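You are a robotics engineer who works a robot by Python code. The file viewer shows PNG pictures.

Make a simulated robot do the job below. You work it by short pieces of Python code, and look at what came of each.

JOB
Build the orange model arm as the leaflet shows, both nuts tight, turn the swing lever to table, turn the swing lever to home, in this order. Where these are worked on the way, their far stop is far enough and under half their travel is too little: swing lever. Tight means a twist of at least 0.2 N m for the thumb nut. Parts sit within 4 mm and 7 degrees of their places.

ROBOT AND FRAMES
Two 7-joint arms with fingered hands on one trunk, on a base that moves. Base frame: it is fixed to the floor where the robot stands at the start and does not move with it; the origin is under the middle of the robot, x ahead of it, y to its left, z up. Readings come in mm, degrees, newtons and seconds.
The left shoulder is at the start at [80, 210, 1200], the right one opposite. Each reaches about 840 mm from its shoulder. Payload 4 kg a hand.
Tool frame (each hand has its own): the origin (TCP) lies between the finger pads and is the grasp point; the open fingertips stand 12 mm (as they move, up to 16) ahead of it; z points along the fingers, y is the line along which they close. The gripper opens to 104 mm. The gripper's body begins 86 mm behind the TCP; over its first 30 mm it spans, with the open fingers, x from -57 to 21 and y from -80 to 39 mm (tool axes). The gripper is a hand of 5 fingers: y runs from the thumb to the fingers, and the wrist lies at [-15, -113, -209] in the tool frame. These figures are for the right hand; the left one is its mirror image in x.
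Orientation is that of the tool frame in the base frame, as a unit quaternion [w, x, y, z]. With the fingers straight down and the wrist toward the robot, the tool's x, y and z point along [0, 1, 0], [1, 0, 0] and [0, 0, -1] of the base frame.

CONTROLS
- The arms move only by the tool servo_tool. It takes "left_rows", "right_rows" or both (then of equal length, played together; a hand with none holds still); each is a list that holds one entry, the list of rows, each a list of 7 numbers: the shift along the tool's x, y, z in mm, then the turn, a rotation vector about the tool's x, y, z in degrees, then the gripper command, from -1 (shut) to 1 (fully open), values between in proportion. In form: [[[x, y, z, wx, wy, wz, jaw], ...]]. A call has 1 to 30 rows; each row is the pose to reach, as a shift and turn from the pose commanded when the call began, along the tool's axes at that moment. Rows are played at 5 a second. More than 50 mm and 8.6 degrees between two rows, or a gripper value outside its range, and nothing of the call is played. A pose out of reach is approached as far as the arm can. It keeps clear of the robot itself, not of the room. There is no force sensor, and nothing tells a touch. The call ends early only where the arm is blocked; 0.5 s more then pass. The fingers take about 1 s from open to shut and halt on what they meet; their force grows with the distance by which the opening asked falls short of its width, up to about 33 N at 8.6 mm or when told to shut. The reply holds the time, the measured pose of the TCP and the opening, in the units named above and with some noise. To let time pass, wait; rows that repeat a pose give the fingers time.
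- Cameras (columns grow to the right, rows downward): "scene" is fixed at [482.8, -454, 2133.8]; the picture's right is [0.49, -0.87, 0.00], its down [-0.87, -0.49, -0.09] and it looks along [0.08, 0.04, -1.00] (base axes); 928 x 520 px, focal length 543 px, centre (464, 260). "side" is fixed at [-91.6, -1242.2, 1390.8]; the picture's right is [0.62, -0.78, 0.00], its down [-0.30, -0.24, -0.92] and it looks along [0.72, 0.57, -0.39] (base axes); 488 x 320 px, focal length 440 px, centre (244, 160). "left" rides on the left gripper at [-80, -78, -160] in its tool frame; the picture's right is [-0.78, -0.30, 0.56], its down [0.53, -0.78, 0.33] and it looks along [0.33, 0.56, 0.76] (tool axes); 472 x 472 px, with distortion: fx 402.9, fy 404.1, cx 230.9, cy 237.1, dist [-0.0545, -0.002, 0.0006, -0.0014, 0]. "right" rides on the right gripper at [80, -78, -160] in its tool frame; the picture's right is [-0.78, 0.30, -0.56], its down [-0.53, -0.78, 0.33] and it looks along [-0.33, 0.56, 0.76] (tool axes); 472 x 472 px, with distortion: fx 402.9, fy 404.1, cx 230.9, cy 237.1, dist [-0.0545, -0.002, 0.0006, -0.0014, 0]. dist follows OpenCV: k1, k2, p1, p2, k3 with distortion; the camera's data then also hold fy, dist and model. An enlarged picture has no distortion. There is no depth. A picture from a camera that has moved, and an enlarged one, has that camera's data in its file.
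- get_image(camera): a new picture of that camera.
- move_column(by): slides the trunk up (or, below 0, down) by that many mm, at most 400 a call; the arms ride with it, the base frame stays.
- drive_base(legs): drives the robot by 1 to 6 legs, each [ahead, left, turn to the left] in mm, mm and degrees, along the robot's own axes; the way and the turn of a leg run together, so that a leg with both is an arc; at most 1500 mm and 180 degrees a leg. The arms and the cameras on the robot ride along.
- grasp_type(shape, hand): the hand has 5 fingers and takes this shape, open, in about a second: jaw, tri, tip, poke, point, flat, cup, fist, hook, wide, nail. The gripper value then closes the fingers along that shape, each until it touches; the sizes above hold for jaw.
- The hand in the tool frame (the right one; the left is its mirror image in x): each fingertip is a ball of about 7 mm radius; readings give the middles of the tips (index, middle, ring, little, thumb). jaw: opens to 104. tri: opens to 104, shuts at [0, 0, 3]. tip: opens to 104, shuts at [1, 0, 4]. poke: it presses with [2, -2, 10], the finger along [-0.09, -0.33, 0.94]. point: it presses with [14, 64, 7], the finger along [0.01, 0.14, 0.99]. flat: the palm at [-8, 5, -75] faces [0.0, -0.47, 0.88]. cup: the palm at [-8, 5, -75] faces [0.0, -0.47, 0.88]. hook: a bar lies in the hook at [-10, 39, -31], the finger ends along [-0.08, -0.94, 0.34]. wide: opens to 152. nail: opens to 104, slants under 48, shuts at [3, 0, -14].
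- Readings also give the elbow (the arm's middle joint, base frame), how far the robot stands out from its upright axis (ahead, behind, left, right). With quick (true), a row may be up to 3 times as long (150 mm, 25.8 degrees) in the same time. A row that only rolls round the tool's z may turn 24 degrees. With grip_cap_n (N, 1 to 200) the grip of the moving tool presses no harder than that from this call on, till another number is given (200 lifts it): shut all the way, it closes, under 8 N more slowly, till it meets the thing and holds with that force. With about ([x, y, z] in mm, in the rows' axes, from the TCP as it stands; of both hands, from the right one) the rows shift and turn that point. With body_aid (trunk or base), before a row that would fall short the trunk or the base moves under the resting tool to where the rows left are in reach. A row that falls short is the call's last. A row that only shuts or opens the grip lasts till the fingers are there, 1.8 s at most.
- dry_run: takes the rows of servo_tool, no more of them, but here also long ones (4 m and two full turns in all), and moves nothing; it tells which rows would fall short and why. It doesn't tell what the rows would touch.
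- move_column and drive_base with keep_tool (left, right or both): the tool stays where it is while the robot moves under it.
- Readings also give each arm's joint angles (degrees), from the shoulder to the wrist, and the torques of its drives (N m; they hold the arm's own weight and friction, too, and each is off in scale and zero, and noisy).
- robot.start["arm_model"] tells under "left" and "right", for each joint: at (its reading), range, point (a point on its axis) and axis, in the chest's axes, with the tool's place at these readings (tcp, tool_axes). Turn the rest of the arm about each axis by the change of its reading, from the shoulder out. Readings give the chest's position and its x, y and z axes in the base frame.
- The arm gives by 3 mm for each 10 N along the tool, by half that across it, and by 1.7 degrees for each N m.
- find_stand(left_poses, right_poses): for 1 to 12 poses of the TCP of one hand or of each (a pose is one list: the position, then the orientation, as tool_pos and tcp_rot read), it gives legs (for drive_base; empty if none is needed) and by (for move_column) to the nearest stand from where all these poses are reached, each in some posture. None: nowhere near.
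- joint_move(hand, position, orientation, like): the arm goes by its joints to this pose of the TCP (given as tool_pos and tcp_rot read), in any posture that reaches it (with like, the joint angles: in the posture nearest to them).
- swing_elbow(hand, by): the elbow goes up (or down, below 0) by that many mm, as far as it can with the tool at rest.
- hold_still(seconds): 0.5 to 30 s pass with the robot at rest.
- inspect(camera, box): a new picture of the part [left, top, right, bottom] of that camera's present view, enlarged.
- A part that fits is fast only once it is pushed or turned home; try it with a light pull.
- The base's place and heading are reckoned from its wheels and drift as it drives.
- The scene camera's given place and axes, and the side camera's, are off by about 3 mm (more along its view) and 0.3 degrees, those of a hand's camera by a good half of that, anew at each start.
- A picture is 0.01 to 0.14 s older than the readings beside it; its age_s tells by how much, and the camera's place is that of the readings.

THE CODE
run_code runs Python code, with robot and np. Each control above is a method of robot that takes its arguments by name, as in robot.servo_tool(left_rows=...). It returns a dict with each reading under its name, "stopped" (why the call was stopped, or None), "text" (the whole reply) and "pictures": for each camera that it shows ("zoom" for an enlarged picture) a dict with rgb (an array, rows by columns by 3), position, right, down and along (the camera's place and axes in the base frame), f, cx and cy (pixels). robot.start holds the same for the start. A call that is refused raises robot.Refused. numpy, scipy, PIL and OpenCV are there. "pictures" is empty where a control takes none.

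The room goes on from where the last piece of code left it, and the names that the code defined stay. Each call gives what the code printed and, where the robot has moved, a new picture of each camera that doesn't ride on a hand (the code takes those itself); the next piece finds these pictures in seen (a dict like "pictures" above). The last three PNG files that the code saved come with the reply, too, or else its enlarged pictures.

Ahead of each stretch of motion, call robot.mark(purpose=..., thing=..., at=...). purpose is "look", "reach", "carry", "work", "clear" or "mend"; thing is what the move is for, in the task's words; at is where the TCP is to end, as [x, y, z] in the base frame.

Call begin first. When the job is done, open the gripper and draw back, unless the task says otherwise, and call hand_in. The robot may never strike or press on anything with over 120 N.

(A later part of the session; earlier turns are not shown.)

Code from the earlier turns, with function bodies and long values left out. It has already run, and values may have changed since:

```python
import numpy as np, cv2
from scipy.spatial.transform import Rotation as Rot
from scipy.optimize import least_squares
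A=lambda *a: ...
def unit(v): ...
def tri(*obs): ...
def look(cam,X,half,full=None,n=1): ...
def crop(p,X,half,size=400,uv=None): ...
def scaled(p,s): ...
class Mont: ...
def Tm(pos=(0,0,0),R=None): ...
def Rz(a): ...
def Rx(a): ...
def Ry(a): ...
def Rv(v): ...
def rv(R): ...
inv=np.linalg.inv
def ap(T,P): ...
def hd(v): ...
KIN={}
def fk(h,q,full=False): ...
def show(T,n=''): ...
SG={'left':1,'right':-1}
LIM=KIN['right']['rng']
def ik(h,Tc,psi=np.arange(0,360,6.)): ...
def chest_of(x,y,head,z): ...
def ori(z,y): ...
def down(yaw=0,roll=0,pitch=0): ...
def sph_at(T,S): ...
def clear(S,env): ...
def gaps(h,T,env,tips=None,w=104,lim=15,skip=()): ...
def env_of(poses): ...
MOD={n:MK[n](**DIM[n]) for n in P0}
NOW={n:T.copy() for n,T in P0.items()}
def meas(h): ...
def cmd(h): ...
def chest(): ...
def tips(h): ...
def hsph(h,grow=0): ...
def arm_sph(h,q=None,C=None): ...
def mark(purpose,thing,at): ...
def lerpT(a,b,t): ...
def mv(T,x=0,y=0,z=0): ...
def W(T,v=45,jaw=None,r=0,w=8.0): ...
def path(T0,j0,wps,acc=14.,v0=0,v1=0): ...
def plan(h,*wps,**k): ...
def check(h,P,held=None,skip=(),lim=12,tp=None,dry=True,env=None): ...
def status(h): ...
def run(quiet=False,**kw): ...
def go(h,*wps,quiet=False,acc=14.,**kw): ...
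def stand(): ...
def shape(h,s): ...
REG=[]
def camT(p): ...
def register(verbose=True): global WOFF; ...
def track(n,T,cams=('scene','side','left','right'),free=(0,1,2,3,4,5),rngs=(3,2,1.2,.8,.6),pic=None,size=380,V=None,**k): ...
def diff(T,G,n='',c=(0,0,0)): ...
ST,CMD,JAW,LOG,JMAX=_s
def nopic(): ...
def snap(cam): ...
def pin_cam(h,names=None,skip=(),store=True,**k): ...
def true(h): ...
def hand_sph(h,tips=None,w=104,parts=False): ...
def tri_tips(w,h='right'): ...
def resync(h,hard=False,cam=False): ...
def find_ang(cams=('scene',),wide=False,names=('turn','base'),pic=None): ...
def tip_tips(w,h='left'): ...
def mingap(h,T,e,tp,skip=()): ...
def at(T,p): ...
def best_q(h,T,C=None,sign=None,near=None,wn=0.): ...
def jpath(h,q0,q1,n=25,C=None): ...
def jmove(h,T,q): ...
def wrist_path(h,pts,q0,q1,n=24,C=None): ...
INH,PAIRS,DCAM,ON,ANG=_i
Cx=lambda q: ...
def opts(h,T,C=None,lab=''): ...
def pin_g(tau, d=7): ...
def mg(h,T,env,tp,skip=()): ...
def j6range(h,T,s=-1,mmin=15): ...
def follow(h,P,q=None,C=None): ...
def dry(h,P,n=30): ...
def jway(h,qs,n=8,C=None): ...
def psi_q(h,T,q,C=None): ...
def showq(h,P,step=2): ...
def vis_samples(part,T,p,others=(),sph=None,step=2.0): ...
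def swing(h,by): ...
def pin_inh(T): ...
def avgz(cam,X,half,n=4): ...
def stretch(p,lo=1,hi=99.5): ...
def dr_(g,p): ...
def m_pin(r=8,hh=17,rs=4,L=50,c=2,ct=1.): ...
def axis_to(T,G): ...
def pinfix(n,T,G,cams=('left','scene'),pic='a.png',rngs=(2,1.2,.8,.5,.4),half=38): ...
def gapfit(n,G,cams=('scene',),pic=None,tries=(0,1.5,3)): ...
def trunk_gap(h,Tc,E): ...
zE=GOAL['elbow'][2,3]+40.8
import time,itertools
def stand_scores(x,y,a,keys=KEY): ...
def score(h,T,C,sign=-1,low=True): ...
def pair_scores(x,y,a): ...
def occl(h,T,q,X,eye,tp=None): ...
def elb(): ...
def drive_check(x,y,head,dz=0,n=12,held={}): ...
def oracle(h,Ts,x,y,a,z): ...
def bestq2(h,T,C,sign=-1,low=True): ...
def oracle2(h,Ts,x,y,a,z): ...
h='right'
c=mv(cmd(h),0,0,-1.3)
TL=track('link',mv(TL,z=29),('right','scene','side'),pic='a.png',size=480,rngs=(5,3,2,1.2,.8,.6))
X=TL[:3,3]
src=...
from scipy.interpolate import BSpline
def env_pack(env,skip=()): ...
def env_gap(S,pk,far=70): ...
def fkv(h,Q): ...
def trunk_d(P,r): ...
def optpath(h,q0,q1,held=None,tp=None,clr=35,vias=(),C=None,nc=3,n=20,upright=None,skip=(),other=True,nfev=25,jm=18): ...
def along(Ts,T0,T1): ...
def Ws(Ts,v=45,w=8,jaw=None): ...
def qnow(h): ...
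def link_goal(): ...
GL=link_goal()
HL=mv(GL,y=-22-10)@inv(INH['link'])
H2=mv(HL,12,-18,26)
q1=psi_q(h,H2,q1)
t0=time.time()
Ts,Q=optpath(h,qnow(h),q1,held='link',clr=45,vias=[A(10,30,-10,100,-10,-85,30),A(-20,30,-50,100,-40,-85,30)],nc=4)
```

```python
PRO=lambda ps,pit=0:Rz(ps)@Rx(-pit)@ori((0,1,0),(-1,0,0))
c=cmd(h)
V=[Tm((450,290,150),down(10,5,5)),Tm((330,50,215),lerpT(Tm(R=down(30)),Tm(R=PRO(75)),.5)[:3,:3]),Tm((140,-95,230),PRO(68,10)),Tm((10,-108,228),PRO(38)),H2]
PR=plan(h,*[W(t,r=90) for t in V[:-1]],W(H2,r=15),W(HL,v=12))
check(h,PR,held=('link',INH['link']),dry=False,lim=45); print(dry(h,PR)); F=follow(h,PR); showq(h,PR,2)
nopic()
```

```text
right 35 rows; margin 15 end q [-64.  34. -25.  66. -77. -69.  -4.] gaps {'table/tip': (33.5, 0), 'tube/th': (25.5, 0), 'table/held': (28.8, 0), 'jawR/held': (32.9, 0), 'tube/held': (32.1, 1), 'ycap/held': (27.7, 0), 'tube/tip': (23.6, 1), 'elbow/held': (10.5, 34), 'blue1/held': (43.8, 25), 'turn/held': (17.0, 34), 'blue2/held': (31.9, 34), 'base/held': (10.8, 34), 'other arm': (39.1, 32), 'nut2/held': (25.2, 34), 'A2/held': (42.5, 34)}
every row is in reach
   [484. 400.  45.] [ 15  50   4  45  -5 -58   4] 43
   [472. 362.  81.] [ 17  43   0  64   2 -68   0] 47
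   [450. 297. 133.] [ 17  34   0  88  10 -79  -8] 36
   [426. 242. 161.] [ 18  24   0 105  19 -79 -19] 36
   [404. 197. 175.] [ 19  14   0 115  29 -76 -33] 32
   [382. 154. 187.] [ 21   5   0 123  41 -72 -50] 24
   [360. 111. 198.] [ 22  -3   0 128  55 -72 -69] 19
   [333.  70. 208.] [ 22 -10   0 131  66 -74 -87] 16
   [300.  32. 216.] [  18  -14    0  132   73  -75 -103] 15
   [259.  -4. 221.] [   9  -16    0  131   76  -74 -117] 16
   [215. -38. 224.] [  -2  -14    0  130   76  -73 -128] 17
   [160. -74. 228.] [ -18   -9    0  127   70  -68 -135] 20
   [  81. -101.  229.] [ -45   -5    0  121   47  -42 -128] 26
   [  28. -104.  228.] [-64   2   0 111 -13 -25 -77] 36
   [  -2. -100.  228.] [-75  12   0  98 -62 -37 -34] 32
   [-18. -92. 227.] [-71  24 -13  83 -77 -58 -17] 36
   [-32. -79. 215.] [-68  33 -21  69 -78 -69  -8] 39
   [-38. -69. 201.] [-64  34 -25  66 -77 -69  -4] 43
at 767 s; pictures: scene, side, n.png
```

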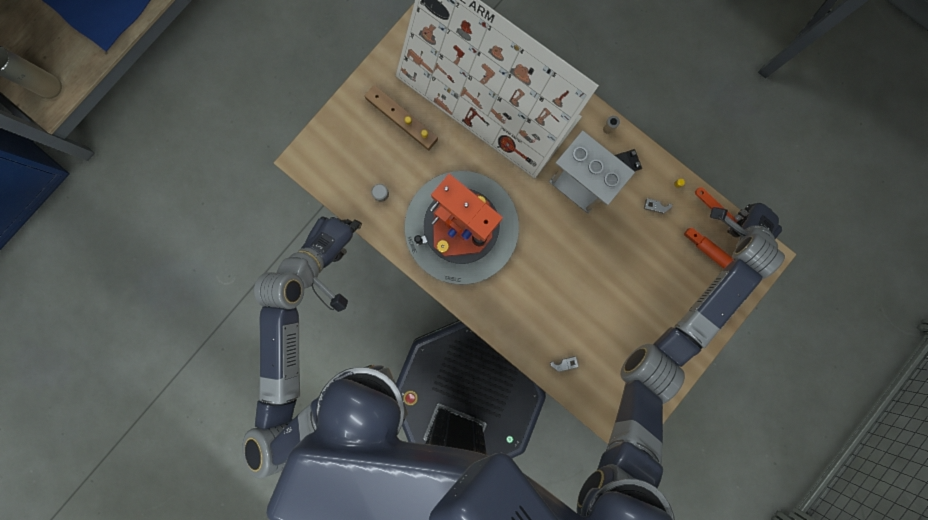

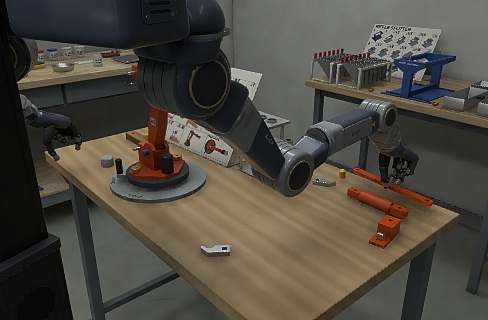

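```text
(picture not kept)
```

```python
src='''
def cam_in_tool(h):
    p=snap(h); return inv(meas(h))@camT(p)
CIT={h:cam_in_tool(h) for h in SG}
def cam_sees(h,T,X,tp,extra=None):
    """margin (mm) of the sight lines to the own hand, and margin (deg) to the picture's edge"""
    Cw=T@CIT[h]; x=ap(inv(Cw),X); ang=29-np.degrees(np.arctan(np.abs(x[:,:2]).max(1)/np.maximum(x[:,2],1))).max()
    S,tag=hand_sph(h,tp,parts=True); S=sph_at(T,S[tag!='cam']); S=S if extra is None else np.vstack([S,extra]); d=Cw[:3,3]-X; L=np.linalg.norm(d,axis=1); d=d/L[:,None]; v=S[None,:,:3]-X[:,None]; t=np.clip((v*d[:,None]).sum(2),0,L[:,None]-25)
    return (np.linalg.norm(v-t[...,None]*d[:,None],axis=2)-S[None,:,3]).min(),ang
def obs_search(h,X,box,tp,N=3000,extra=None,C=None,clr=45,qref=None,top=5,dist=(150,330),seed=0,near=None):
    """hand poses whose camera sees the points X"""
    rs=np.random.RandomState(seed); C=chest() if C is None else C; pk=env_pack(env_of(NOW)); S0=hand_sph(h,tp); qref=qnow(h) if qref is None else qref; out=[]; c=X.mean(0)
    for i in range(N):
        P=A([rs.uniform(*b) for b in box])
        if not dist[0]<np.linalg.norm(P-c)<dist[1]: continue
        z=unit(c-P); R=ori(z,(0,0,-1))@Rz(rs.uniform(-180,180))@Rv(np.r_[rs.uniform(-14,14,2),0]); T=Tm(P,R)@inv(CIT[h]); m,a=cam_sees(h,T,X,tp,extra)
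        if m<6 or a<3: continue
        S=sph_at(T,S0)
        if env_gap(S,pk).min()<clr: continue
        if extra is not None and (np.linalg.norm(S[::2,None,:3]-extra[None,::2,:3],axis=2)-S[::2,None,3]-extra[None,::2,3]).min()<55: continue
        Tc=inv(C)@T; r=ik(h,Tc,np.arange(0,360,10.))
        if r is None: continue
        Q,mg,E=r; ok=(mg>18)&(Q[:,5]<-15)&(Q[:,3]>30)&(trunk_gap(h,Tc,E)>25)&(E[:,2]<-100)
        if not ok.any(): continue
        dq=np.where(ok,np.abs(Q-qref).sum(1),1e9); j=dq.argmin(); cost=dq[j] if near is None else dq[j]*.3+np.linalg.norm(T[:3,3]-near[:3,3])*.5+np.linalg.norm(rv(T[:3,:3]@near[:3,:3].T)); out.append((cost,T,Q[j],m,a))
    out.sort(key=lambda o:o[0])
    for d,T,q,m,a in out[:top]: print(round(d),'tcp',T[:3,3].round(),'z',T[:3,2],'y',T[:3,1],'cam',(T@CIT[h])[:3,3].round(),q.round(),round(m),round(a))
    return out[:top]
'''
open('held.py','a').write(src); exec(src)
X=A([(-46,-47,94),(-32,-47,308),(-46,-62,88),(-32,-62,315),(-46,-25,94),(-32,-25,308)])
ex=np.vstack([sph_at(HL,hand_sph('right',tips('right'))),arm_sph('right',F[-1][0])])
O=obs_search('left',X,[(-380,-150),(-300,-60),(120,380)],tip_tips(60,'left'),N=6000,extra=ex,dist=(230,400))
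status('left')
```

```text
313 tcp [-193. -156.  237.] z [0.27 0.53 0.81] y [ 0.36  0.72 -0.59] cam [-336. -261.  153.] [-63. -39.  98.  70. 146. -93.  80.] 6 5
626 tcp [-196.  -77.  239.] z [ 0.16  0.72 -0.67] y [0.96 0.04 0.27] cam [-278. -253.  270.] [  88.   68.  -68.   70.  130.  -96. -128.] 6 3
left t 766.9 at [-165.38 -185.36   87.88] off [-0.18 -0.13  0.  ] [0. 0. 0.] w 48.9 q [-44. -51.  80. 113.  77. -58. -37.]
at 767 s; pictures: none, as the robot has not moved
```

```python
PR=plan(h,*[W(t,r=90) for t in V[:-1]],W(H2,r=15),W(HL,v=12),acc=10); print(len(PR))
k=len(PR)-28
mark('carry','link rod',HL); run(right=PR[:k])
TL=track('link',meas(h)@INH['link'],('right','scene','side'),pic='a.png',size=480,rngs=(5,3,2,1.2,.8,.6))
def inhand(n,h,I,free=(0,1,2,3,4,5),**k):
    """the held part against the hand camera alone"""
    DCAM.pop(h,None); T=track(n,meas(h)@I,(h,),free=free,**k); return inv(meas(h))@T
I=inv(meas(h))@TL; diff(I,INH['link'],'in hand'); print(tips(h)[[0,1,4]])
Mont([scaled(avgz('right',TL[:3,3],22),500/472)],1,'b.png',gamma=.55)
```

```text
36
right t 769.7 at [422.71 237.61 164.93] off [1.23 4.16 0.49] [-0.21  0.23 -0.44] w 19.5 q [ 12.  23.   6. 107.  19. -80. -22.]
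link ['right', 'scene', 'side'] fit: n [220, 376, 318] med 0.13 in 0.83 moved [-2.07 -1.2   1.97 -0.94 -0.29 -0.07] sd [0.08 0.07 0.07 0.36 0.19 0.04] 
in hand off [ 2.35  0.41 -1.99] turn [0.98 0.13 0.1 ]
[[  7.8  16.2   3.6]
 [ -9.2  16.3   4.2]
 [  0.5 -14.3   1.6]]
at 770 s; pictures: scene, side, a.png, b.png
```

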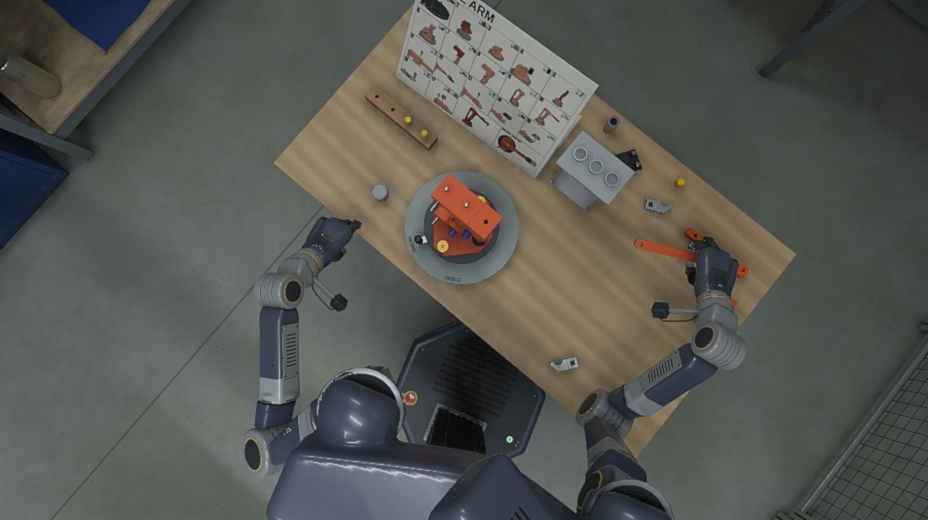

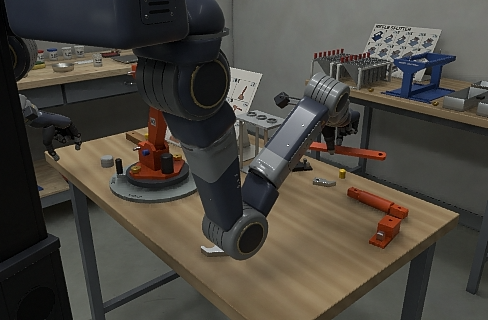

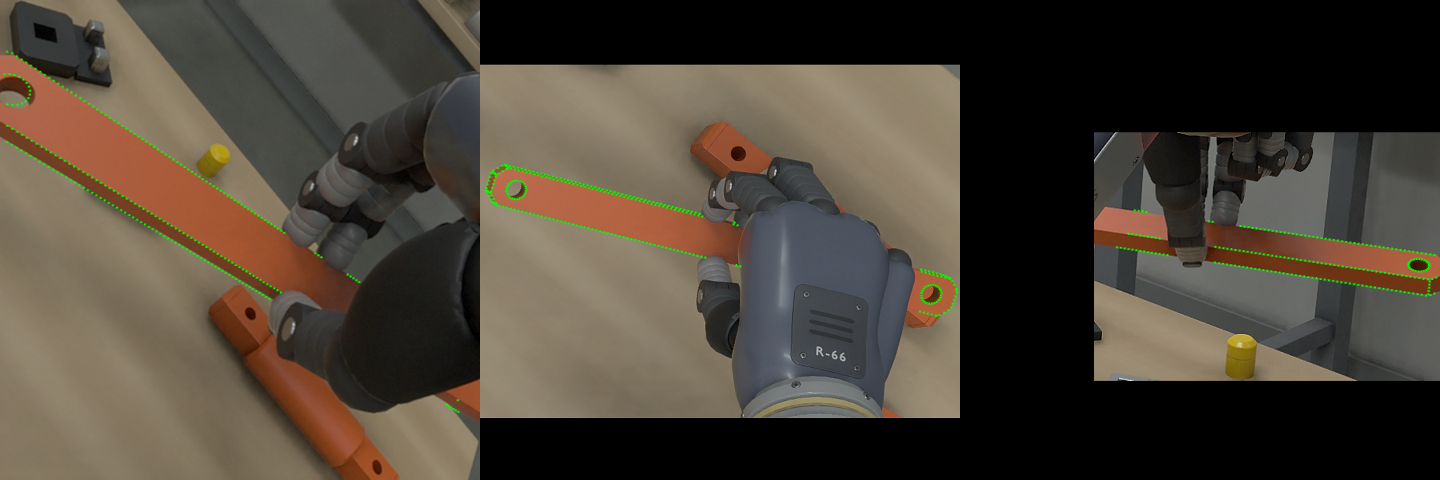

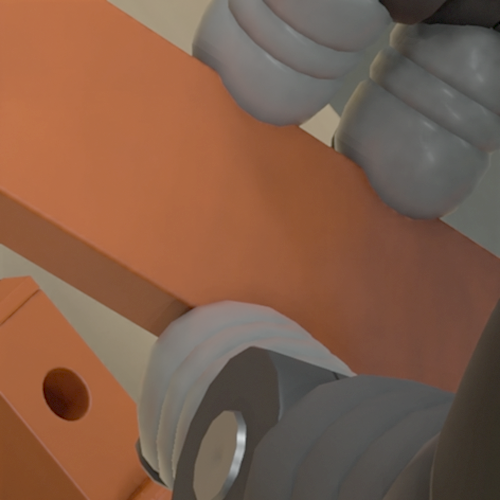

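```python
PR=plan(h,*[W(t,r=90) for t in V[1:-1]],W(H2,r=15),W(HL,v=12),acc=10); print(len(PR))
check(h,PR,held=('link',INH['link']),dry=False,lim=30); t=dry(h,PR); print(t); assert 'every row' in t
run(right=PR)
pin_cam(h,pic='b.png'); resync(h,cam=True)
TL=track('link',true(h)@INH['link'],('right','scene','side','left'),pic='a.png',size=480,rngs=(4,3,2,1.2,.8,.6))
GL=link_goal(); diff(TL,GL,'low hole',(0,0,107.6)); diff(TL,GL,'top hole',(0,0,-107.6))
```

```text
29
right 29 rows; margin 15 end q [-62.  34. -30.  66. -75. -70.  -4.] gaps {'turn/held': (17.0, 28), 'base/held': (10.8, 28), 'elbow/held': (10.5, 28), 'nut2/held': (25.2, 28)}
every row is in reach
right t 776.2 at [-40.83 -64.27 203.58] off [-2.36  5.12  2.72] [-0.08  0.21 -0.6 ] w 0.0 q [-59.  36. -34.  65. -72. -72.  -3.]
right sees ['elbow', 'yel1', 'yel2', 'A2', 'base'] n 554 med 0.14 in 0.92 delta [-0.18 -1.53 -0.12 -0.15  0.26 -0.17] sd [0.21 0.45 0.18 0.18 0.12 0.18]
  used [-0.17 -0.49  0.07  0.01  0.08  0.02] hand shift [-0.01 -0.48 -0.  ]
link ['right', 'scene', 'side', 'left'] fit: n [56, 31, 125, 34] med 0.33 in 0.52 moved [ 0.06  2.76 -0.89  0.1   1.27 -6.06] sd [0.17 0.18 0.21 0.13 0.09 0.9 ] 
low hole off [ -5.08 -23.87   1.97] turn [ 0.05  1.58 -6.61]
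top hole off [  0.69 -26.     1.5 ] turn [ 0.05  1.58 -6.61]
at 776 s; pictures: scene, side, b.png, a.png
```

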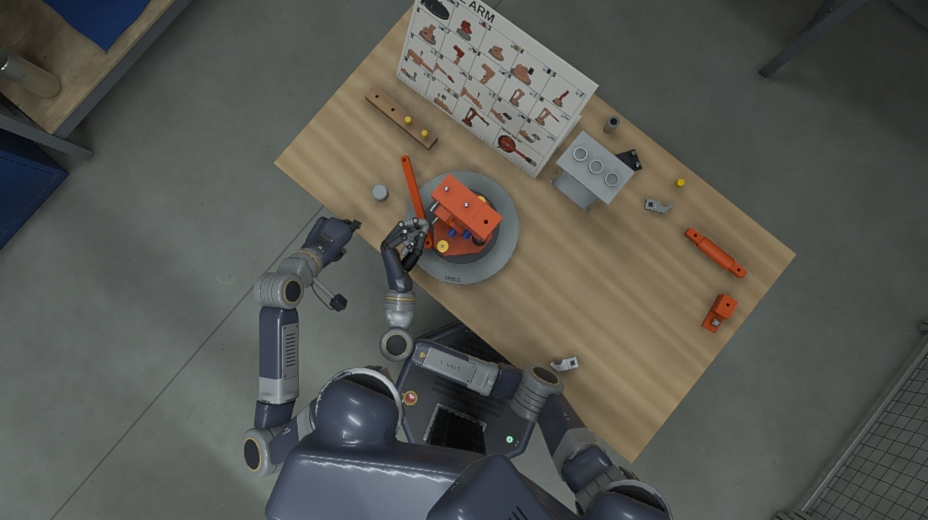

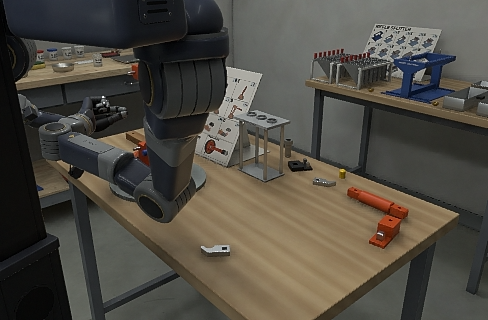

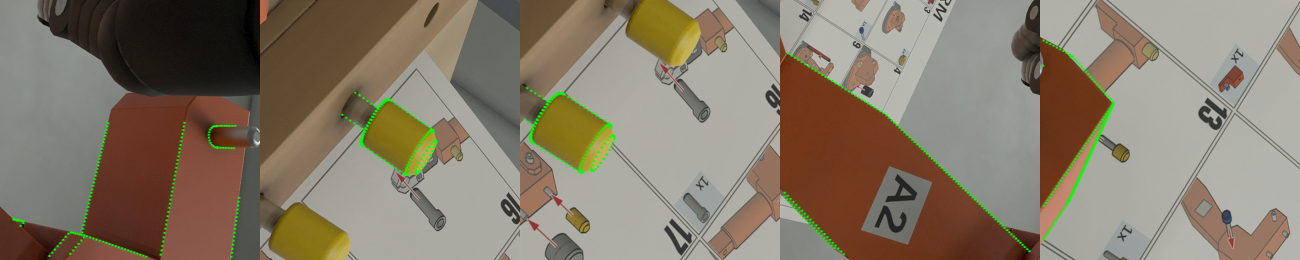

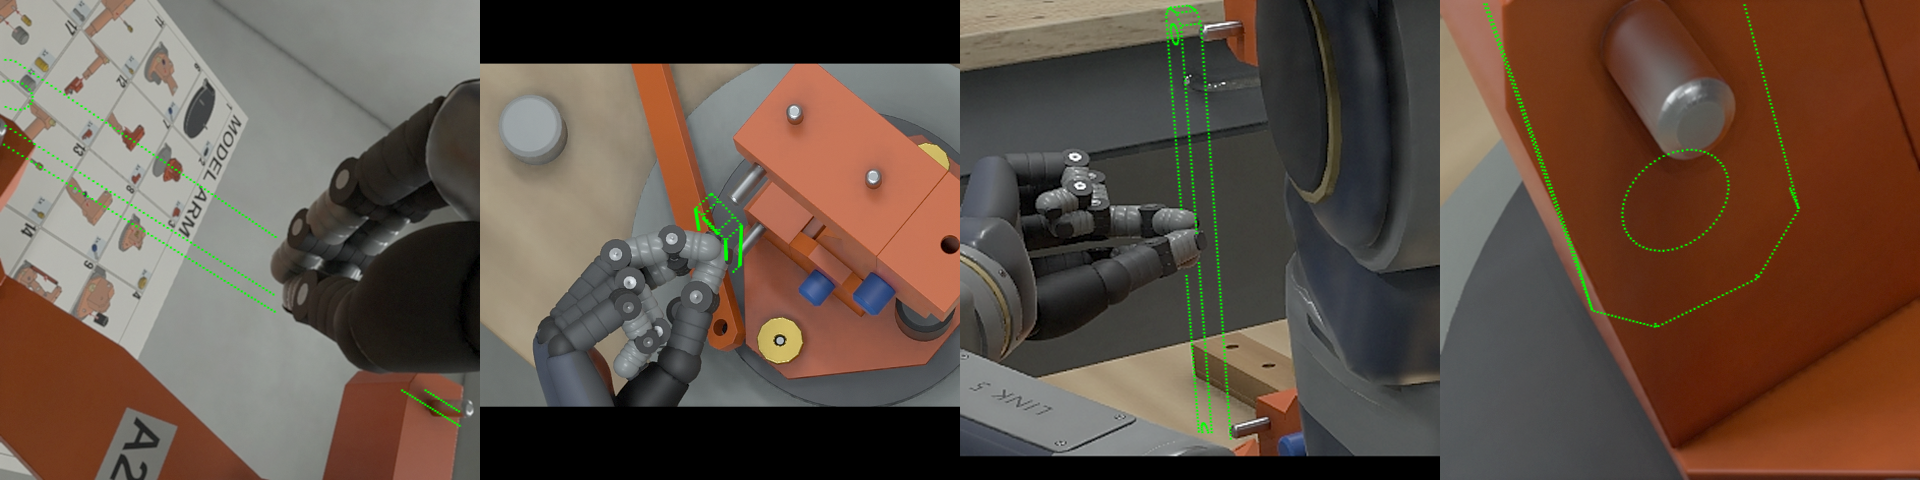

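```python
REG.pop(); register(False); DCAM.clear()
del INH['link']
X=A(-110,-40,30)
ps=look('scene',X,150); pl=snap('left'); pr=snap('right')
Mo=Mont([crop(ps,X,150,800),scaled(pl,800/472)],2,'a.png',gamma=.7)
find_ang(('scene',))
Mont([scaled(look('side',A(-60,-60,50),110),1.6),scaled(pr,1.1)],2,'b.png',gamma=.7)
```

```text
turntable at 0.42
at 776 s; pictures: a.png, b.png
```

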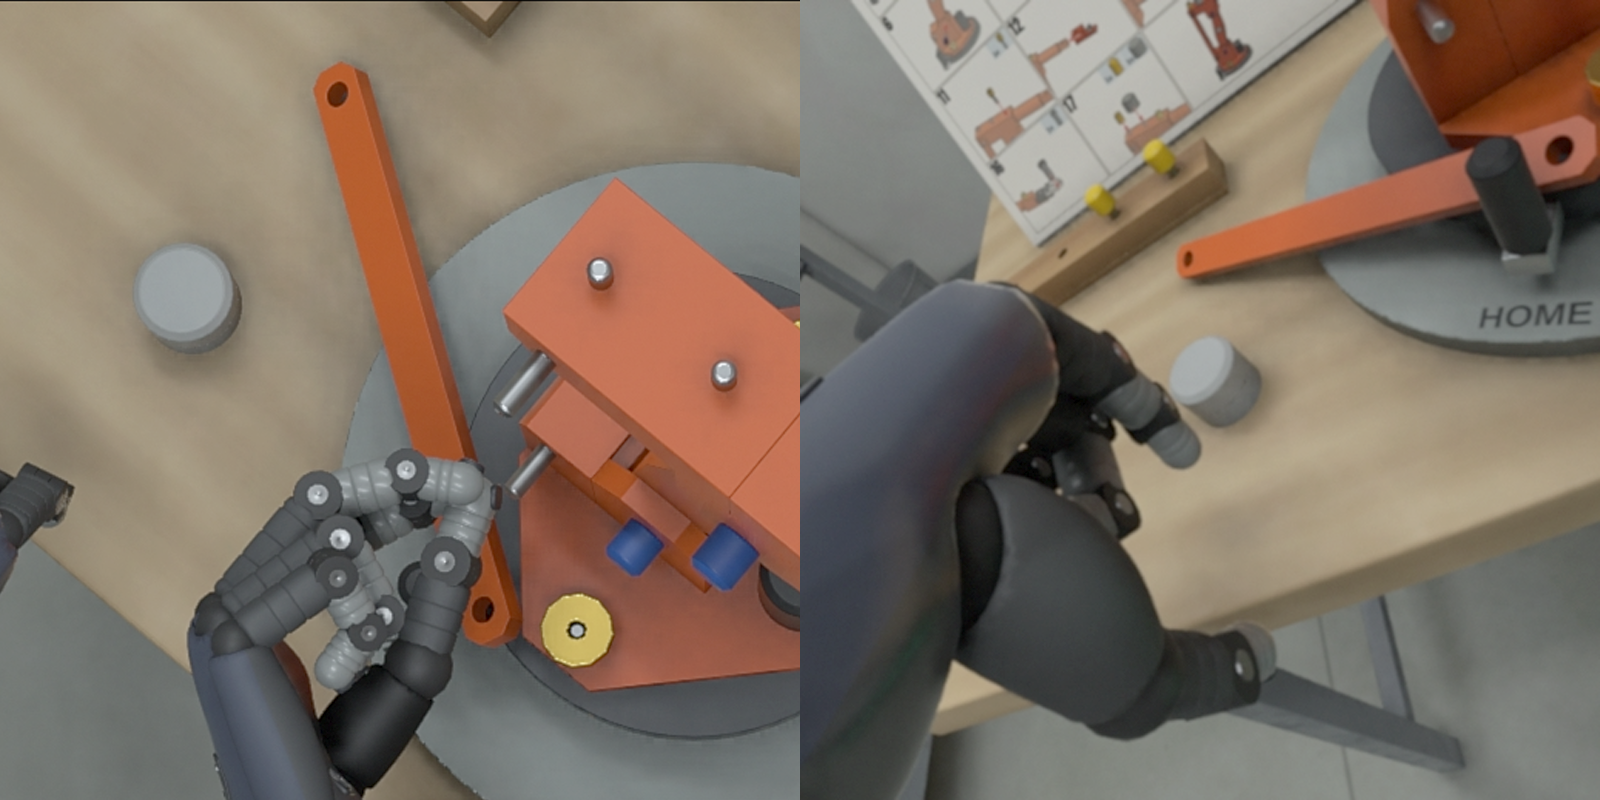

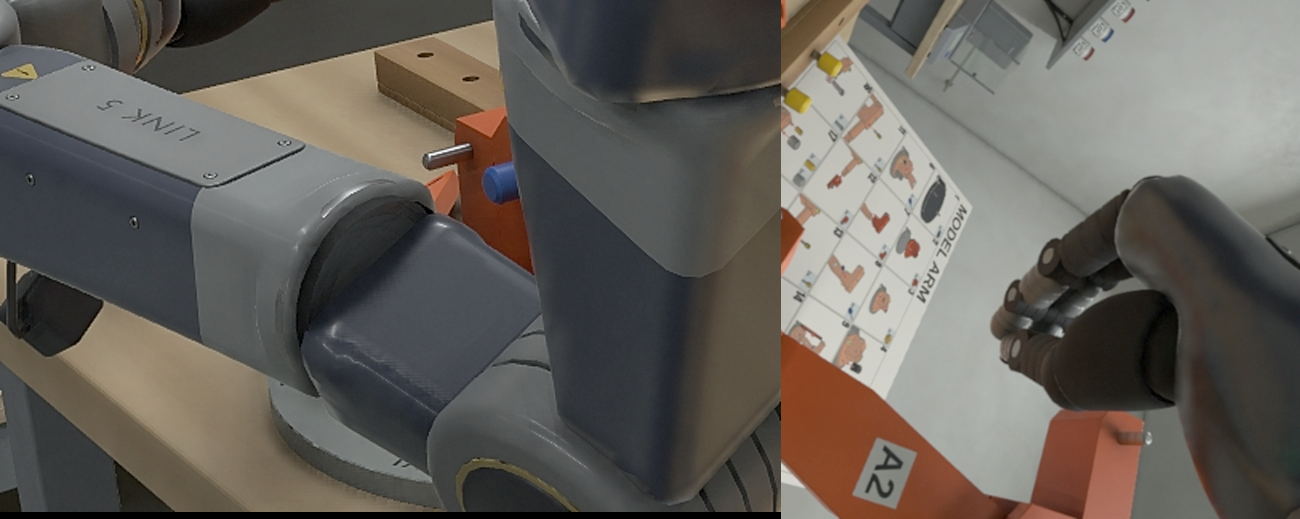

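```python
pin_cam('left',store=False); pl=snap('left'); Mo=Mont([crop(ps,X,150,800),scaled(pl,800/472)],2,'a.png',gamma=.7)
a,e1=tri(Mo(337,94),Mo(1187,259)); b,e2=tri(Mo(484,609),Mo(1559,150)); print(a,e1,b,e2,np.linalg.norm(a-b))
z=unit(b-a); best=None
for ro in(-30,-15,0,15,30):
    R=ori(z,(0,0,-1))@Rz(ro); T_=Tm((a+b)/2+R[:,1]*5,R); T_=track('link',T_,('scene','left'),rngs=(4,3,2,1.2,.8,.6)); show(T_,ro)
    if ro==0: TL=T_
TL=track('link',TL,('scene','left'),pic='a.png',size=640); print(TL,ap(TL,[(0,0,-107.6),(0,0,107.6)]))
```

```text
left sees ['base', 'turn', 'foot', 'gcap', 'yel2', 'yel1'] n 1127 med 0.19 in 0.75 delta [ 0.32 -0.    0.11  0.07  0.05  0.01] sd [0.12 0.46 0.39 0.14 0.13 0.08]
  used [ 0.33 -0.07  0.16  0.03  0.02 -0.02] hand shift [ 0.29 -0.08  0.08]
[-207.7    36.31   14.73] [0.06 0.06] [-31.83 -81.33  53.83] [0.2 0.2] 215.16643401979348
link ['scene', 'left'] fit: n [256, 193] med 0.02 in 0.88 moved [ 1.44 -0.98  4.09 -0.88  0.32 -0.34] sd [0.27 0.19 0.11 0.3  0.22 0.07] 
-30 pos [-119.06  -26.01   34.11] ypr [-130.29  -30.33  -77.59]
link ['scene', 'left'] fit: n [452, 532] med 0.09 in 0.87 moved [  1.83   2.79   0.57  33.45 -22.72   7.37] sd [0.07 0.08 0.07 0.29 0.19 0.07] 
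-15 pos [-117.92  -21.29   30.1 ] ypr [-118.77   25.65  -78.12]
link ['scene', 'left'] fit: n [451, 534] med 0.10 in 0.87 moved [  1.1    1.7    0.74  21.23 -14.52   4.61] sd [0.07 0.08 0.07 0.29 0.18 0.07] 
0 pos [-117.91  -21.32   30.1 ] ypr [-118.76   25.68  -78.11]
link ['scene', 'left'] fit: n [451, 533] med 0.10 in 0.87 moved [ 0.42  0.62  0.61  8.97 -6.28  1.85] sd [0.07 0.08 0.08 0.3  0.19 0.08] 
15 pos [-117.9   -21.3    30.13] ypr [-118.78   25.65  -78.13]
link ['scene', 'left'] fit: n [453, 533] med 0.09 in 0.87 moved [-0.18 -0.43  0.12 -3.25  1.92 -0.9 ] sd [0.07 0.07 0.07 0.29 0.18 0.08] 
30 pos [-117.9   -21.31   30.14] ypr [-118.77   25.68  -78.13]
link ['scene', 'left'] fit: n [452, 532] med 0.10 in 0.88 moved [ 0.01  0.01  0.03 -0.04  0.04 -0.01] sd [0.07 0.08 0.08 0.3  0.19 0.08] 
[[  -0.43    0.38    0.81 -117.9 ]
 [  -0.79    0.27   -0.55  -21.31]
 [  -0.43   -0.88    0.19   30.13]
 [   0.      0.      0.      1.  ]] [[-205.58   37.78   10.17]
 [ -30.22  -80.4    50.09]]
at 776 s; pictures: a.png
```

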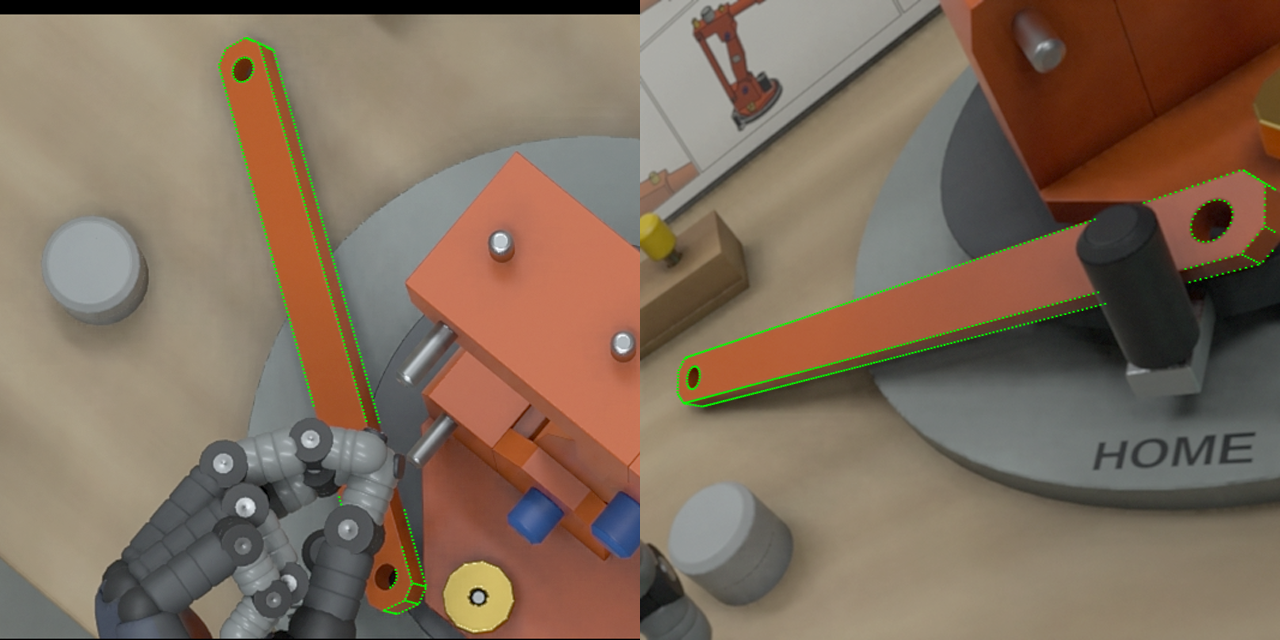

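```python
NOW['link']=TL
Chi=chest_of(*stand()[:2,3],hd(stand()[:3,0])-90,1462)
for r,p in((0,0),(0,12),(12,12),(20,12),(20,0),(-15,12)): print(r,p,[bestq2('right',Tm((X_,0,zE),down(0,r,p)),Chi)[:3] for X_ in(121,175)])
for s in(0,6):
  for dep in(0,1.5):
    GLk=Tm((0,dep,s),ori((0,1,0),(-1,0,0)))@Tm((0,0,-3.3)); T_=TL@GLk
    S,tag=hand_sph('left',tri_tips(34,'left'),parts=True); o=clear(sph_at(T_,S),env_of(NOW)); print(s,dep,{k:(round(float(v.min()),1),str(tag[v.argmin()])) for k,v in o.items() if v.min()<25})
print(T_,bestq2('left',T_,chest()),bestq2('left',T_@Tm((0,0,-40)),chest()))
GL=link_goal(); GL2=GL@Tm(R=Rz(0)); 
for R in(np.eye(3),Ry(180)):
    Tp_=GL@Tm(R=R)@GLk; print(Tp_[:3,1],bestq2('left',Tp_,chest()),bestq2('left',mv(Tp_,y=-40),chest()),bestq2('left',Tp_,chest(),1))
```

```text
0 0 [(array([ -59,   31,    6,   90,  -39, -104,   56]), 11, 7), (array([ -58,   23,    7,  102,  -39, -105,   52]), 10, 2)]
0 12 [(array([ -57,   27,   -6,   90,  -46, -101,   64]), 14, 13), (array([ -52,   18,   -9,  102,  -46, -102,   61]), 13, 15)]
12 12 [(array([-47,  21, -16,  98, -41, -95,  74]), 20, 26), (array([-45,  11, -14, 109, -42, -94,  69]), 21, 20)]
20 12 [(array([-34,  17, -30, 102, -38, -91,  82]), 24, 40), (array([ -5,  10, -56, 113, -37, -90,  80]), 25, 38)]
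20 0 [(array([-37,  19, -17, 104, -24, -92,  72]), 23, 37), (array([-33,  10, -16, 114, -24, -91,  66]), 24, 27)]
-15 12 [(array([ -62,   34,    0,   78,  -54, -106,   54]), 9, 4), (array([ -61,   25,    0,   91,  -54, -108,   50]), 7, 1)]
0 0 {'table': (12.1, 'tip'), 'turn': (5.1, 'tip'), 'foot': (0.5, 'tip'), 'link': (6.6, 'tip')}
0 1.5 {'table': (10.7, 'tip'), 'turn': (4.5, 'tip'), 'foot': (-0.8, 'tip'), 'link': (6.6, 'tip')}
6 0 {'table': (13.2, 'tip'), 'turn': (0.8, 'tip'), 'foot': (1.6, 'tip'), 'link': (6.6, 'tip')}
6 1.5 {'table': (11.8, 'tip'), 'turn': (0.2, 'tip'), 'foot': (0.3, 'tip'), 'link': (6.6, 'tip')}
[[  -0.81    0.43    0.38 -113.7 ]
 [   0.55    0.79    0.27  -25.09]
 [  -0.19    0.43   -0.88   32.83]
 [   0.      0.      0.      1.  ]] (array([ 77,  34, -56,  68,  91, -83, -76]), 30, 144, array([ -55., -387.,  155.])) (array([ 78,  37, -54,  71,  92, -87, -72]), 28, 153, array([ -66., -391.,  163.]))
[ 1.   -0.   -0.07] (array([-70, -59,  69, 104, 149, -52, 165]), 7, 186, array([ -92., -532.,  261.])) (array([-60, -59,  66, 106, 147, -58, 166]), 6, 172, array([ -59., -564.,  261.])) (array([-60, -27,  88, 104, -68,  77,   9]), 38, 81, array([  26., -472.,  142.]))
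[-1.    0.    0.07] (array([ -96,  -58,   33,  122,  -65,  -87, -164]), 8, 113, array([-152., -423.,  264.])) (array([  -5,  -43,    3,  125, -111,  -24, -159]), 13, 11, array([ 151., -571.,  203.])) (array([-23, -34,  10, 122,  89,  34,   3]), 25, 34, array([  90., -541.,  172.]))
at 776 s; pictures: none, as the robot has not moved
```

```python
GLk=Tm((0,0.3,-4),ori((0,1,0),(-1,0,0)))@Tm((0,0,-3.3)); PKL=TL@GLk; PUL=GL@GLk
S,tag=hand_sph('left',tri_tips(32,'left'),parts=True); o=clear(sph_at(PKL,S),env_of(NOW)); print({k:(round(float(v.min()),1),str(tag[v.argmin()])) for k,v in o.items() if v.min()<25})
for dz in(0,70,140):
    C=mv(chest(),z=dz); print('trunk',1260+dz)
    for s in(-1,1): print('  ',s,'pick',bestq2('left',PKL,C,s)[:3],'put',bestq2('left',PUL,C,s)[:3],bestq2('left',mv(PUL,y=-40),C,s)[:2])
    print('   tube pick',bestq2('right',Tm((495,331,19),down(0,15,10)),C)[:3],'yel pick',[bestq2('left',Tm((-254,110,46),down(yw)),C,s,False)[:2] for yw,s in((-10,-1),(-10,1),(-45,1))])
```

```text
{'table': (11.5, 'tip'), 'turn': (8.0, 'f0'), 'foot': (-0.1, 'tip'), 'link': (5.6, 'tip')}
trunk 1260
   -1 pick (array([ 74,  35, -54,  65,  92, -83, -77]), 32, 150) put (array([  19,    5,   30,  105,   90, -105, -164]), 8, 22) (array([ -54,   -5,  106,  108,   98, -105, -164]), 8)
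   1 pick (array([ 74,  35, -54,  65, -88,  83, 103]), 32, 150) put (array([-61, -27,  89, 105, -68,  77,  11]), 38, 83) (array([-49, -32,  81, 108, -62,  80,   8]), 34)
   tube pick (array([ 39,  29, -22,  69,  25, -50,   1]), 65, 133) yel pick [(array([ 30,  54,   0,  39,  32, -74, -61]), 37), (array([  40,   57,  -31,   39, -125,   68,  126]), 37), 'fa']
trunk 1330
   -1 pick (array([ 70,  35, -56,  51,  94, -79, -90]), 36, 151) put (array([-69, -51,  64,  95, 146, -56, 158]), 14, 169) (array([-58, -51,  62,  97, 142, -63, 159]), 13)
   1 pick (array([ 70,  35, -56,  51, -86,  79,  90]), 36, 151) put (array([-55, -26,  79,  95, -66,  77,  -3]), 38, 76) (array([-45, -31,  71,  97, -63,  80,  -6]), 35)
   tube pick (array([ 25,  27,   0,  57,  25, -40, -14]), 55, 117) yel pick [(array([ 30,  54,   0,  25,  35, -63, -69]), 23), (array([  31,   54,   -7,   25, -140,   62,  112]), 23), 'fa']
trunk 1400
   -1 pick (array([  45,   32,   -4,   31,   65,  -86, -107]), 29, 146) put (array([-69, -44,  62,  82, 143, -62, 150]), 21, 150) (array([-59, -44,  59,  84, 139, -68, 151]), 21)
   1 pick (array([  45,   32,   -4,   31, -115,   86,   73]), 29, 146) put (array([-58, -27,  74,  82, -62,  75, -18]), 39, 83) (array([-48, -31,  67,  84, -59,  79, -20]), 35)
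   tube pick (array([ 25,  29,   0,  40,  36, -27, -27]), 38, 129) yel pick ['fa', 'fa', 'fa']
at 776 s; pictures: none, as the robot has not moved
```

```python
HVL=PKL@Tm((0,0,-55))
def sweep(h,q0,q1,tp,n=16,C=None):
    pk=env_pack(env_of(NOW)); C=chest() if C is None else C; g=[]; X=[]; tg=[]
    for s in np.linspace(0,1,n):
        q=q0+(q1-q0)*s; T=C@fk(h,q); S=np.vstack([sph_at(T,hand_sph(h,tp)),arm_sph(h,q,C)]); g.append(env_gap(S,pk,150).min()); X.append(T[:3,3]); S=np.vstack([S[:-13],S[-7:]]); tg.append(trunk_d(ap(inv(C),S[:,:3]),S[:,3]).min())
    X=A(X); return round(min(g[1:-1])),int(np.argmin(g[1:-1])+1),round(min(tg)),round(np.linalg.norm(np.diff(X,axis=0),axis=1).sum()),X[::3].round().tolist()
Q,m,E=ik('left',inv(chest())@HVL,np.arange(0,360,12.)); q0=qnow('left')
for q,mm,e in zip(Q,m,E):
    if mm>12 and q[5]>0 and e[2]<-100: print(q.round(),round(mm),sweep('left',q0,q,tri_tips(104,'left')))
GT=Tm(R=down(0,15,10))@Tm((0,0,-3.5)); TU=NOW['tube']; print(TU)
```

```text
[  60.   32.  -21.   69. -104.  100.  107.] 15 (1, 5, -15, 687, [[-166.0, -188.0, 89.0], [-248.0, -195.0, 20.0], [-276.0, -125.0, 65.0], [-231.0, -4.0, 186.0], [-134.0, 68.0, 205.0], [-143.0, -34.0, 81.0]])
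[ 70.  36. -39.  69. -94.  94. 108.] 21 (-23, 5, -17, 740, [[-166.0, -188.0, 89.0], [-224.0, -183.0, 7.0], [-252.0, -95.0, 54.0], [-221.0, 23.0, 201.0], [-128.0, 83.0, 234.0], [-143.0, -34.0, 81.0]])
[ 78.  41. -55.  69. -84.  87. 108.] 28 (-26, 5, -15, 803, [[-166.0, -188.0, 89.0], [-201.0, -168.0, -2.0], [-228.0, -62.0, 52.0], [-211.0, 51.0, 221.0], [-121.0, 98.0, 261.0], [-143.0, -34.0, 81.0]])
[ 82.  47. -68.  69. -74.  80. 107.] 25 (-33, 4, -15, 869, [[-166.0, -188.0, 89.0], [-179.0, -151.0, -7.0], [-205.0, -26.0, 57.0], [-198.0, 81.0, 244.0], [-112.0, 114.0, 284.0], [-143.0, -34.0, 81.0]])
[ 85.  53. -80.  69. -64.  74. 104.] 22 (-36, 4, -12, 931, [[-166.0, -188.0, 89.0], [-158.0, -133.0, -9.0], [-179.0, 11.0, 67.0], [-179.0, 110.0, 268.0], [-99.0, 130.0, 303.0], [-143.0, -34.0, 81.0]])
[ 85.  60. -90.  69. -53.  68. 101.] 22 (-30, 4, -8, 987, [[-166.0, -188.0, 89.0], [-137.0, -113.0, -8.0], [-151.0, 46.0, 82.0], [-153.0, 140.0, 290.0], [-80.0, 147.0, 315.0], [-143.0, -34.0, 81.0]])
[  85.   67. -100.   69.  -41.   63.   96.] 22 (-30, 3, -6, 1037, [[-166.0, -188.0, 89.0], [-115.0, -94.0, -5.0], [-119.0, 79.0, 101.0], [-117.0, 168.0, 311.0], [-56.0, 163.0, 321.0], [-143.0, -34.0, 81.0]])
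[[  1.    -0.     0.   495.29]
 [  0.     1.    -0.01 331.18]
 [  0.     0.01   1.    15.  ]
 [  0.     0.     0.     1.  ]]
at 776 s; pictures: none, as the robot has not moved
```

```python
h='left'
INH['link']=inv(GLk); HL=mv(PUL,y=-22-14); 
lift=mv(PKL@Tm((0,0,-25)),-18,-5,30); mid=at(lerpT(lift,HL,.6),(-130,-95,190)); H2=mv(HL,-25,-14,22)
PLc=path(PKL,0,[W(lift,r=20),W(mid,r=80),W(H2,r=15),W(HL,v=12),W(PUL)])
Q,m,E=ik(h,inv(chest())@PKL,np.arange(0,360,9.))
for q,mm,e in zip(Q,m,E):
    if mm>6 and q[5]>0 and e[2]<-130:
        F=follow(h,PLc,q); st=np.abs(np.diff([q]+[f[0] for f in F],axis=0)).max(); print(q.round(),round(mm),'-> margin',round(min(f[1] for f in F)),'step',round(st),F[len(F)//2][0].round(),F[-1][0].round())
env=env_pack(env_of({k:v for k,v in NOW.items() if k!='link'})); Xl=MOD['link'].samples(A(1e3,1e3,1e3),8)[0]
print([round(env_gap(np.c_[ap(T_@INH['link'],Xl),np.zeros(len(Xl))],env).min()) for T_,j in PLc]); print([round(env_gap(sph_at(T_,hand_sph(h,tri_tips(20,h))),env).min()) for T_,j in PLc])
del INH['link']
```

```text
[-101.  -41.  112.   65.  -78.   77.  102.] 6 -> margin 8 step 8 [-64. -41. 100.  99. -62.  80.  47.] [-61. -30.  87. 105. -66.  75.  10.]
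[-99. -46. 103.  65. -70.  72. 101.] 8 -> margin 9 step 8 [-64. -41. 100.  99. -62.  80.  47.] [-61. -30.  87. 105. -66.  75.  10.]
[-98. -50.  94.  65. -62.  68.  99.] 9 -> margin 9 step 8 [-64. -41. 100.  99. -62.  80.  47.] [-61. -30.  87. 105. -66.  75.  10.]
[-98. -55.  87.  65. -53.  64.  96.] 9 -> margin 10 step 8 [-64. -41. 100.  99. -62.  80.  47.] [-61. -30.  87. 105. -66.  75.  10.]
[  44.   27.    0.   65. -117.  101.   99.] 14 -> margin 2 step 15 [ 95.  21. -42.  99. -81. 102.  54.] [ 77.   5. -30. 105. -86. 100.  16.]
[  54.   28.  -17.   65. -109.   96.  101.] 19 -> margin 2 step 15 [ 95.  21. -42.  99. -81. 102.  54.] [ 77.   5. -30. 105. -86. 100.  16.]
[  63.   30.  -32.   65. -101.   91.  102.] 24 -> margin 2 step 15 [ 95.  21. -42.  99. -81. 102.  54.] [ 77.   5. -30. 105. -86. 100.  16.]
[ 71.  33. -46.  65. -93.  87. 103.] 28 -> margin 2 step 15 [ 95.  21. -42.  99. -81. 102.  54.] [ 77.   5. -30. 105. -86. 100.  16.]
[ 76.  37. -58.  65. -86.  82. 103.] 31 -> margin 2 step 15 [ 95.  21. -42.  99. -81. 102.  54.] [ 77.   5. -30. 105. -86. 100.  16.]
[ 79.  41. -68.  65. -78.  77. 102.] 28 -> margin 2 step 15 [ 95.  21. -42.  99. -81. 102.  54.] [ 77.   5. -30. 105. -86. 100.  16.]
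[ 81.  46. -77.  65. -70.  72. 101.] 26 -> margin 2 step 15 [ 95.  21. -42.  99. -81. 102.  54.] [ 77.   5. -30. 105. -86. 100.  16.]
[ 82.  50. -86.  65. -62.  68.  99.] 25 -> margin 2 step 15 [ 95.  21. -42.  99. -81. 102.  54.] [ 77.   5. -30. 105. -86. 100.  16.]
[ 82.  55. -93.  65. -53.  64.  96.] 25 -> margin 2 step 15 [ 95.  21. -42.  99. -81. 102.  54.] [ 77.   5. -30. 105. -86. 100.  16.]
[  82.   60. -101.   65.  -44.   60.   92.] 25 -> margin 9 step 12 [  96.  102. -136.   99.   27.   59.  -18.] [  93.   88. -132.  105.   24.   50.  -56.]
[  24.   30.   32.   65. -133.  108.   93.] 7 -> margin 2 step 17 [ 95.  21. -42.  99. -81. 102.  54.] [ 77.   5. -30. 105. -86. 100.  16.]
[  33.   28.   17.   65. -125.  105.   97.] 10 -> margin 2 step 17 [ 95.  21. -42.  99. -81. 102.  54.] [ 77.   5. -30. 105. -86. 100.  16.]
[-2, -5, 12, 19, 24, 27, 33, 37, 40, 40, 38, 36, 31, 26, 22, 23, 23, 17, 14, 4, 1, 0]
[8, 23, 44, 55, 62, 64, 66, 70, 70, 70, 70, 70, 70, 61, 56, 52, 47, 45, 43, 33, 17, 13]
at 776 s; pictures: none, as the robot has not moved
```

```python
for back,up in((55,0),(45,25),(40,60)):
    HVL=mv(PKL@Tm((0,0,-back)),z=up); q=psi_q(h,HVL,A(-97,-50,94,69,-66,72,104)); print(q.round(),sweep('left',q0,q,tri_tips(104,'left')))
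INH['link']=inv(GLk)
for d in((0,0,50),(-10,8,50),(-20,14,50)):
    P_=path(PKL,0,[W(mv(PKL,*d),v=4)],acc=9); print(d,[round(env_gap(np.c_[ap(T_@INH['link'],Xl),np.zeros(len(Xl))],env).min(),1) for T_,j in P_])
print({k:round(float(v.min()),1) for k,v in clear(np.c_[ap(TL,Xl),np.zeros(len(Xl))],env_of(NOW)).items() if v.min()<20})
del INH['link']
```

```text
[-95. -54.  99.  69. -63.  73. 104.] (42, 14, 133, 642, [[-166.0, -188.0, 89.0], [-311.0, -160.0, 120.0], [-369.0, -101.0, 198.0], [-319.0, -23.0, 238.0], [-216.0, 15.0, 185.0], [-143.0, -34.0, 81.0]])
[-95. -55. 100.  71. -63.  73. 107.] (58, 14, 133, 642, [[-166.0, -188.0, 89.0], [-309.0, -159.0, 123.0], [-365.0, -99.0, 206.0], [-312.0, -21.0, 250.0], [-209.0, 16.0, 200.0], [-139.0, -31.0, 97.0]])
[-95. -58. 100.  75. -62.  73. 111.] (69, 1, 133, 641, [[-166.0, -188.0, 89.0], [-308.0, -158.0, 129.0], [-360.0, -97.0, 219.0], [-303.0, -20.0, 271.0], [-200.0, 14.0, 226.0], [-137.0, -30.0, 128.0]])
(0, 0, 50) [np.float64(0.4), np.float64(0.4), np.float64(0.4), np.float64(0.4), np.float64(0.4), np.float64(0.4), np.float64(0.4), np.float64(1.2), np.float64(3.8), np.float64(4.9), np.float64(6.1), np.float64(8.7), np.float64(8.3), np.float64(7.5), np.float64(7.2)]
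(-10, 8, 50) [np.float64(0.5), np.float64(0.7), np.float64(1.0), np.float64(1.4), np.float64(1.3), np.float64(1.0), np.float64(1.0), np.float64(2.6), np.float64(5.3), np.float64(5.5), np.float64(7.5), np.float64(8.0), np.float64(6.5), np.float64(6.0), np.float64(5.9)]
(-20, 14, 50) [np.float64(0.6), np.float64(0.8), np.float64(1.1), np.float64(0.6), np.float64(0.5), np.float64(0.8), np.float64(1.2), np.float64(2.0), np.float64(4.4), np.float64(5.1), np.float64(6.4), np.float64(9.0), np.float64(7.3), np.float64(6.6), np.float64(7.0), np.float64(7.5)]
{'table': 0.8, 'turn': 0.4, 'foot': 5.6, 'base': 3.1, 'nut2': 8.3, 'link': -0.0}
at 776 s; pictures: none, as the robot has not moved
```

```python
h='right'; PKT=Tm(TU[:3,3]+(0,0,-.3))@GT; HVT=mv(PKT,z=45); print(gaps(h,PKT,env_of(NOW),tri_tips(46,h),lim=25))
c=cmd(h)
PR=plan(h,W(mv(c,20,-22,15),r=20,jaw=10),W(V[3],r=90),W(V[2],r=90,jaw=30),W(V[1],r=90,jaw=46),W(at(lerpT(V[1],HVT,.7),(450,250,130)),r=90),W(HVT),acc=12)
check(h,PR,tp=lambda j:tri_tips(j,h),dry=False,lim=30); t=dry(h,PR); print(t); assert 'every row' in t
mark('reach','forearm tube',HVT); run(right=PR)
shape('left','tri')
h='left'; HVL=mv(PKL@Tm((0,0,-45)),z=20); q=psi_q(h,HVL,A(-95,-54,99,69,-63,73,104)); print(q.round(),sweep('left',qnow(h),q,tips(h)))
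TL2=track('link',TL,('scene','side'),pic='a.png',size=640); diff(TL2,TL,'link')
```

```text
{'table': (2.5, 'tip'), 'tube': (5.3, 'f2')}
right 32 rows; margin 15 end q [  56.   90. -129.   75.   32.  -15.  102.] gaps {'tube/tip': (27.4, 31)}
every row is in reach
right t 784.2 at [496.84 331.58  62.34] off [ 0.65  1.01 -0.69] [-0.15  0.15  0.24] w 45.2 q [ 16.  30.  13.  76.  15. -62.  -8.]
left tri 94.3 [[-8.2, 57.7, 3.0], [9.2, 53.5, 4.1], [25.3, -6.3, -54.2], [35.7, -8.3, -61.7], [0.1, -59.1, 0.6]]
[-95. -54.  99.  71. -63.  73. 106.] (55, 14, 133, 644, [[-166.0, -188.0, 89.0], [-310.0, -159.0, 123.0], [-366.0, -99.0, 205.0], [-314.0, -21.0, 247.0], [-210.0, 16.0, 196.0], [-139.0, -31.0, 92.0]])
link ['scene', 'side'] fit: n [588, 574] med 0.08 in 0.77 moved [ 0.26 -0.1   0.68  0.43 -0.2   0.09] sd [0.09 0.06 0.08 0.16 0.1  0.04] 
link off [ 0.26 -0.1   0.68] turn [ 0.43 -0.2   0.09]
at 787 s; pictures: scene, side, a.png
```

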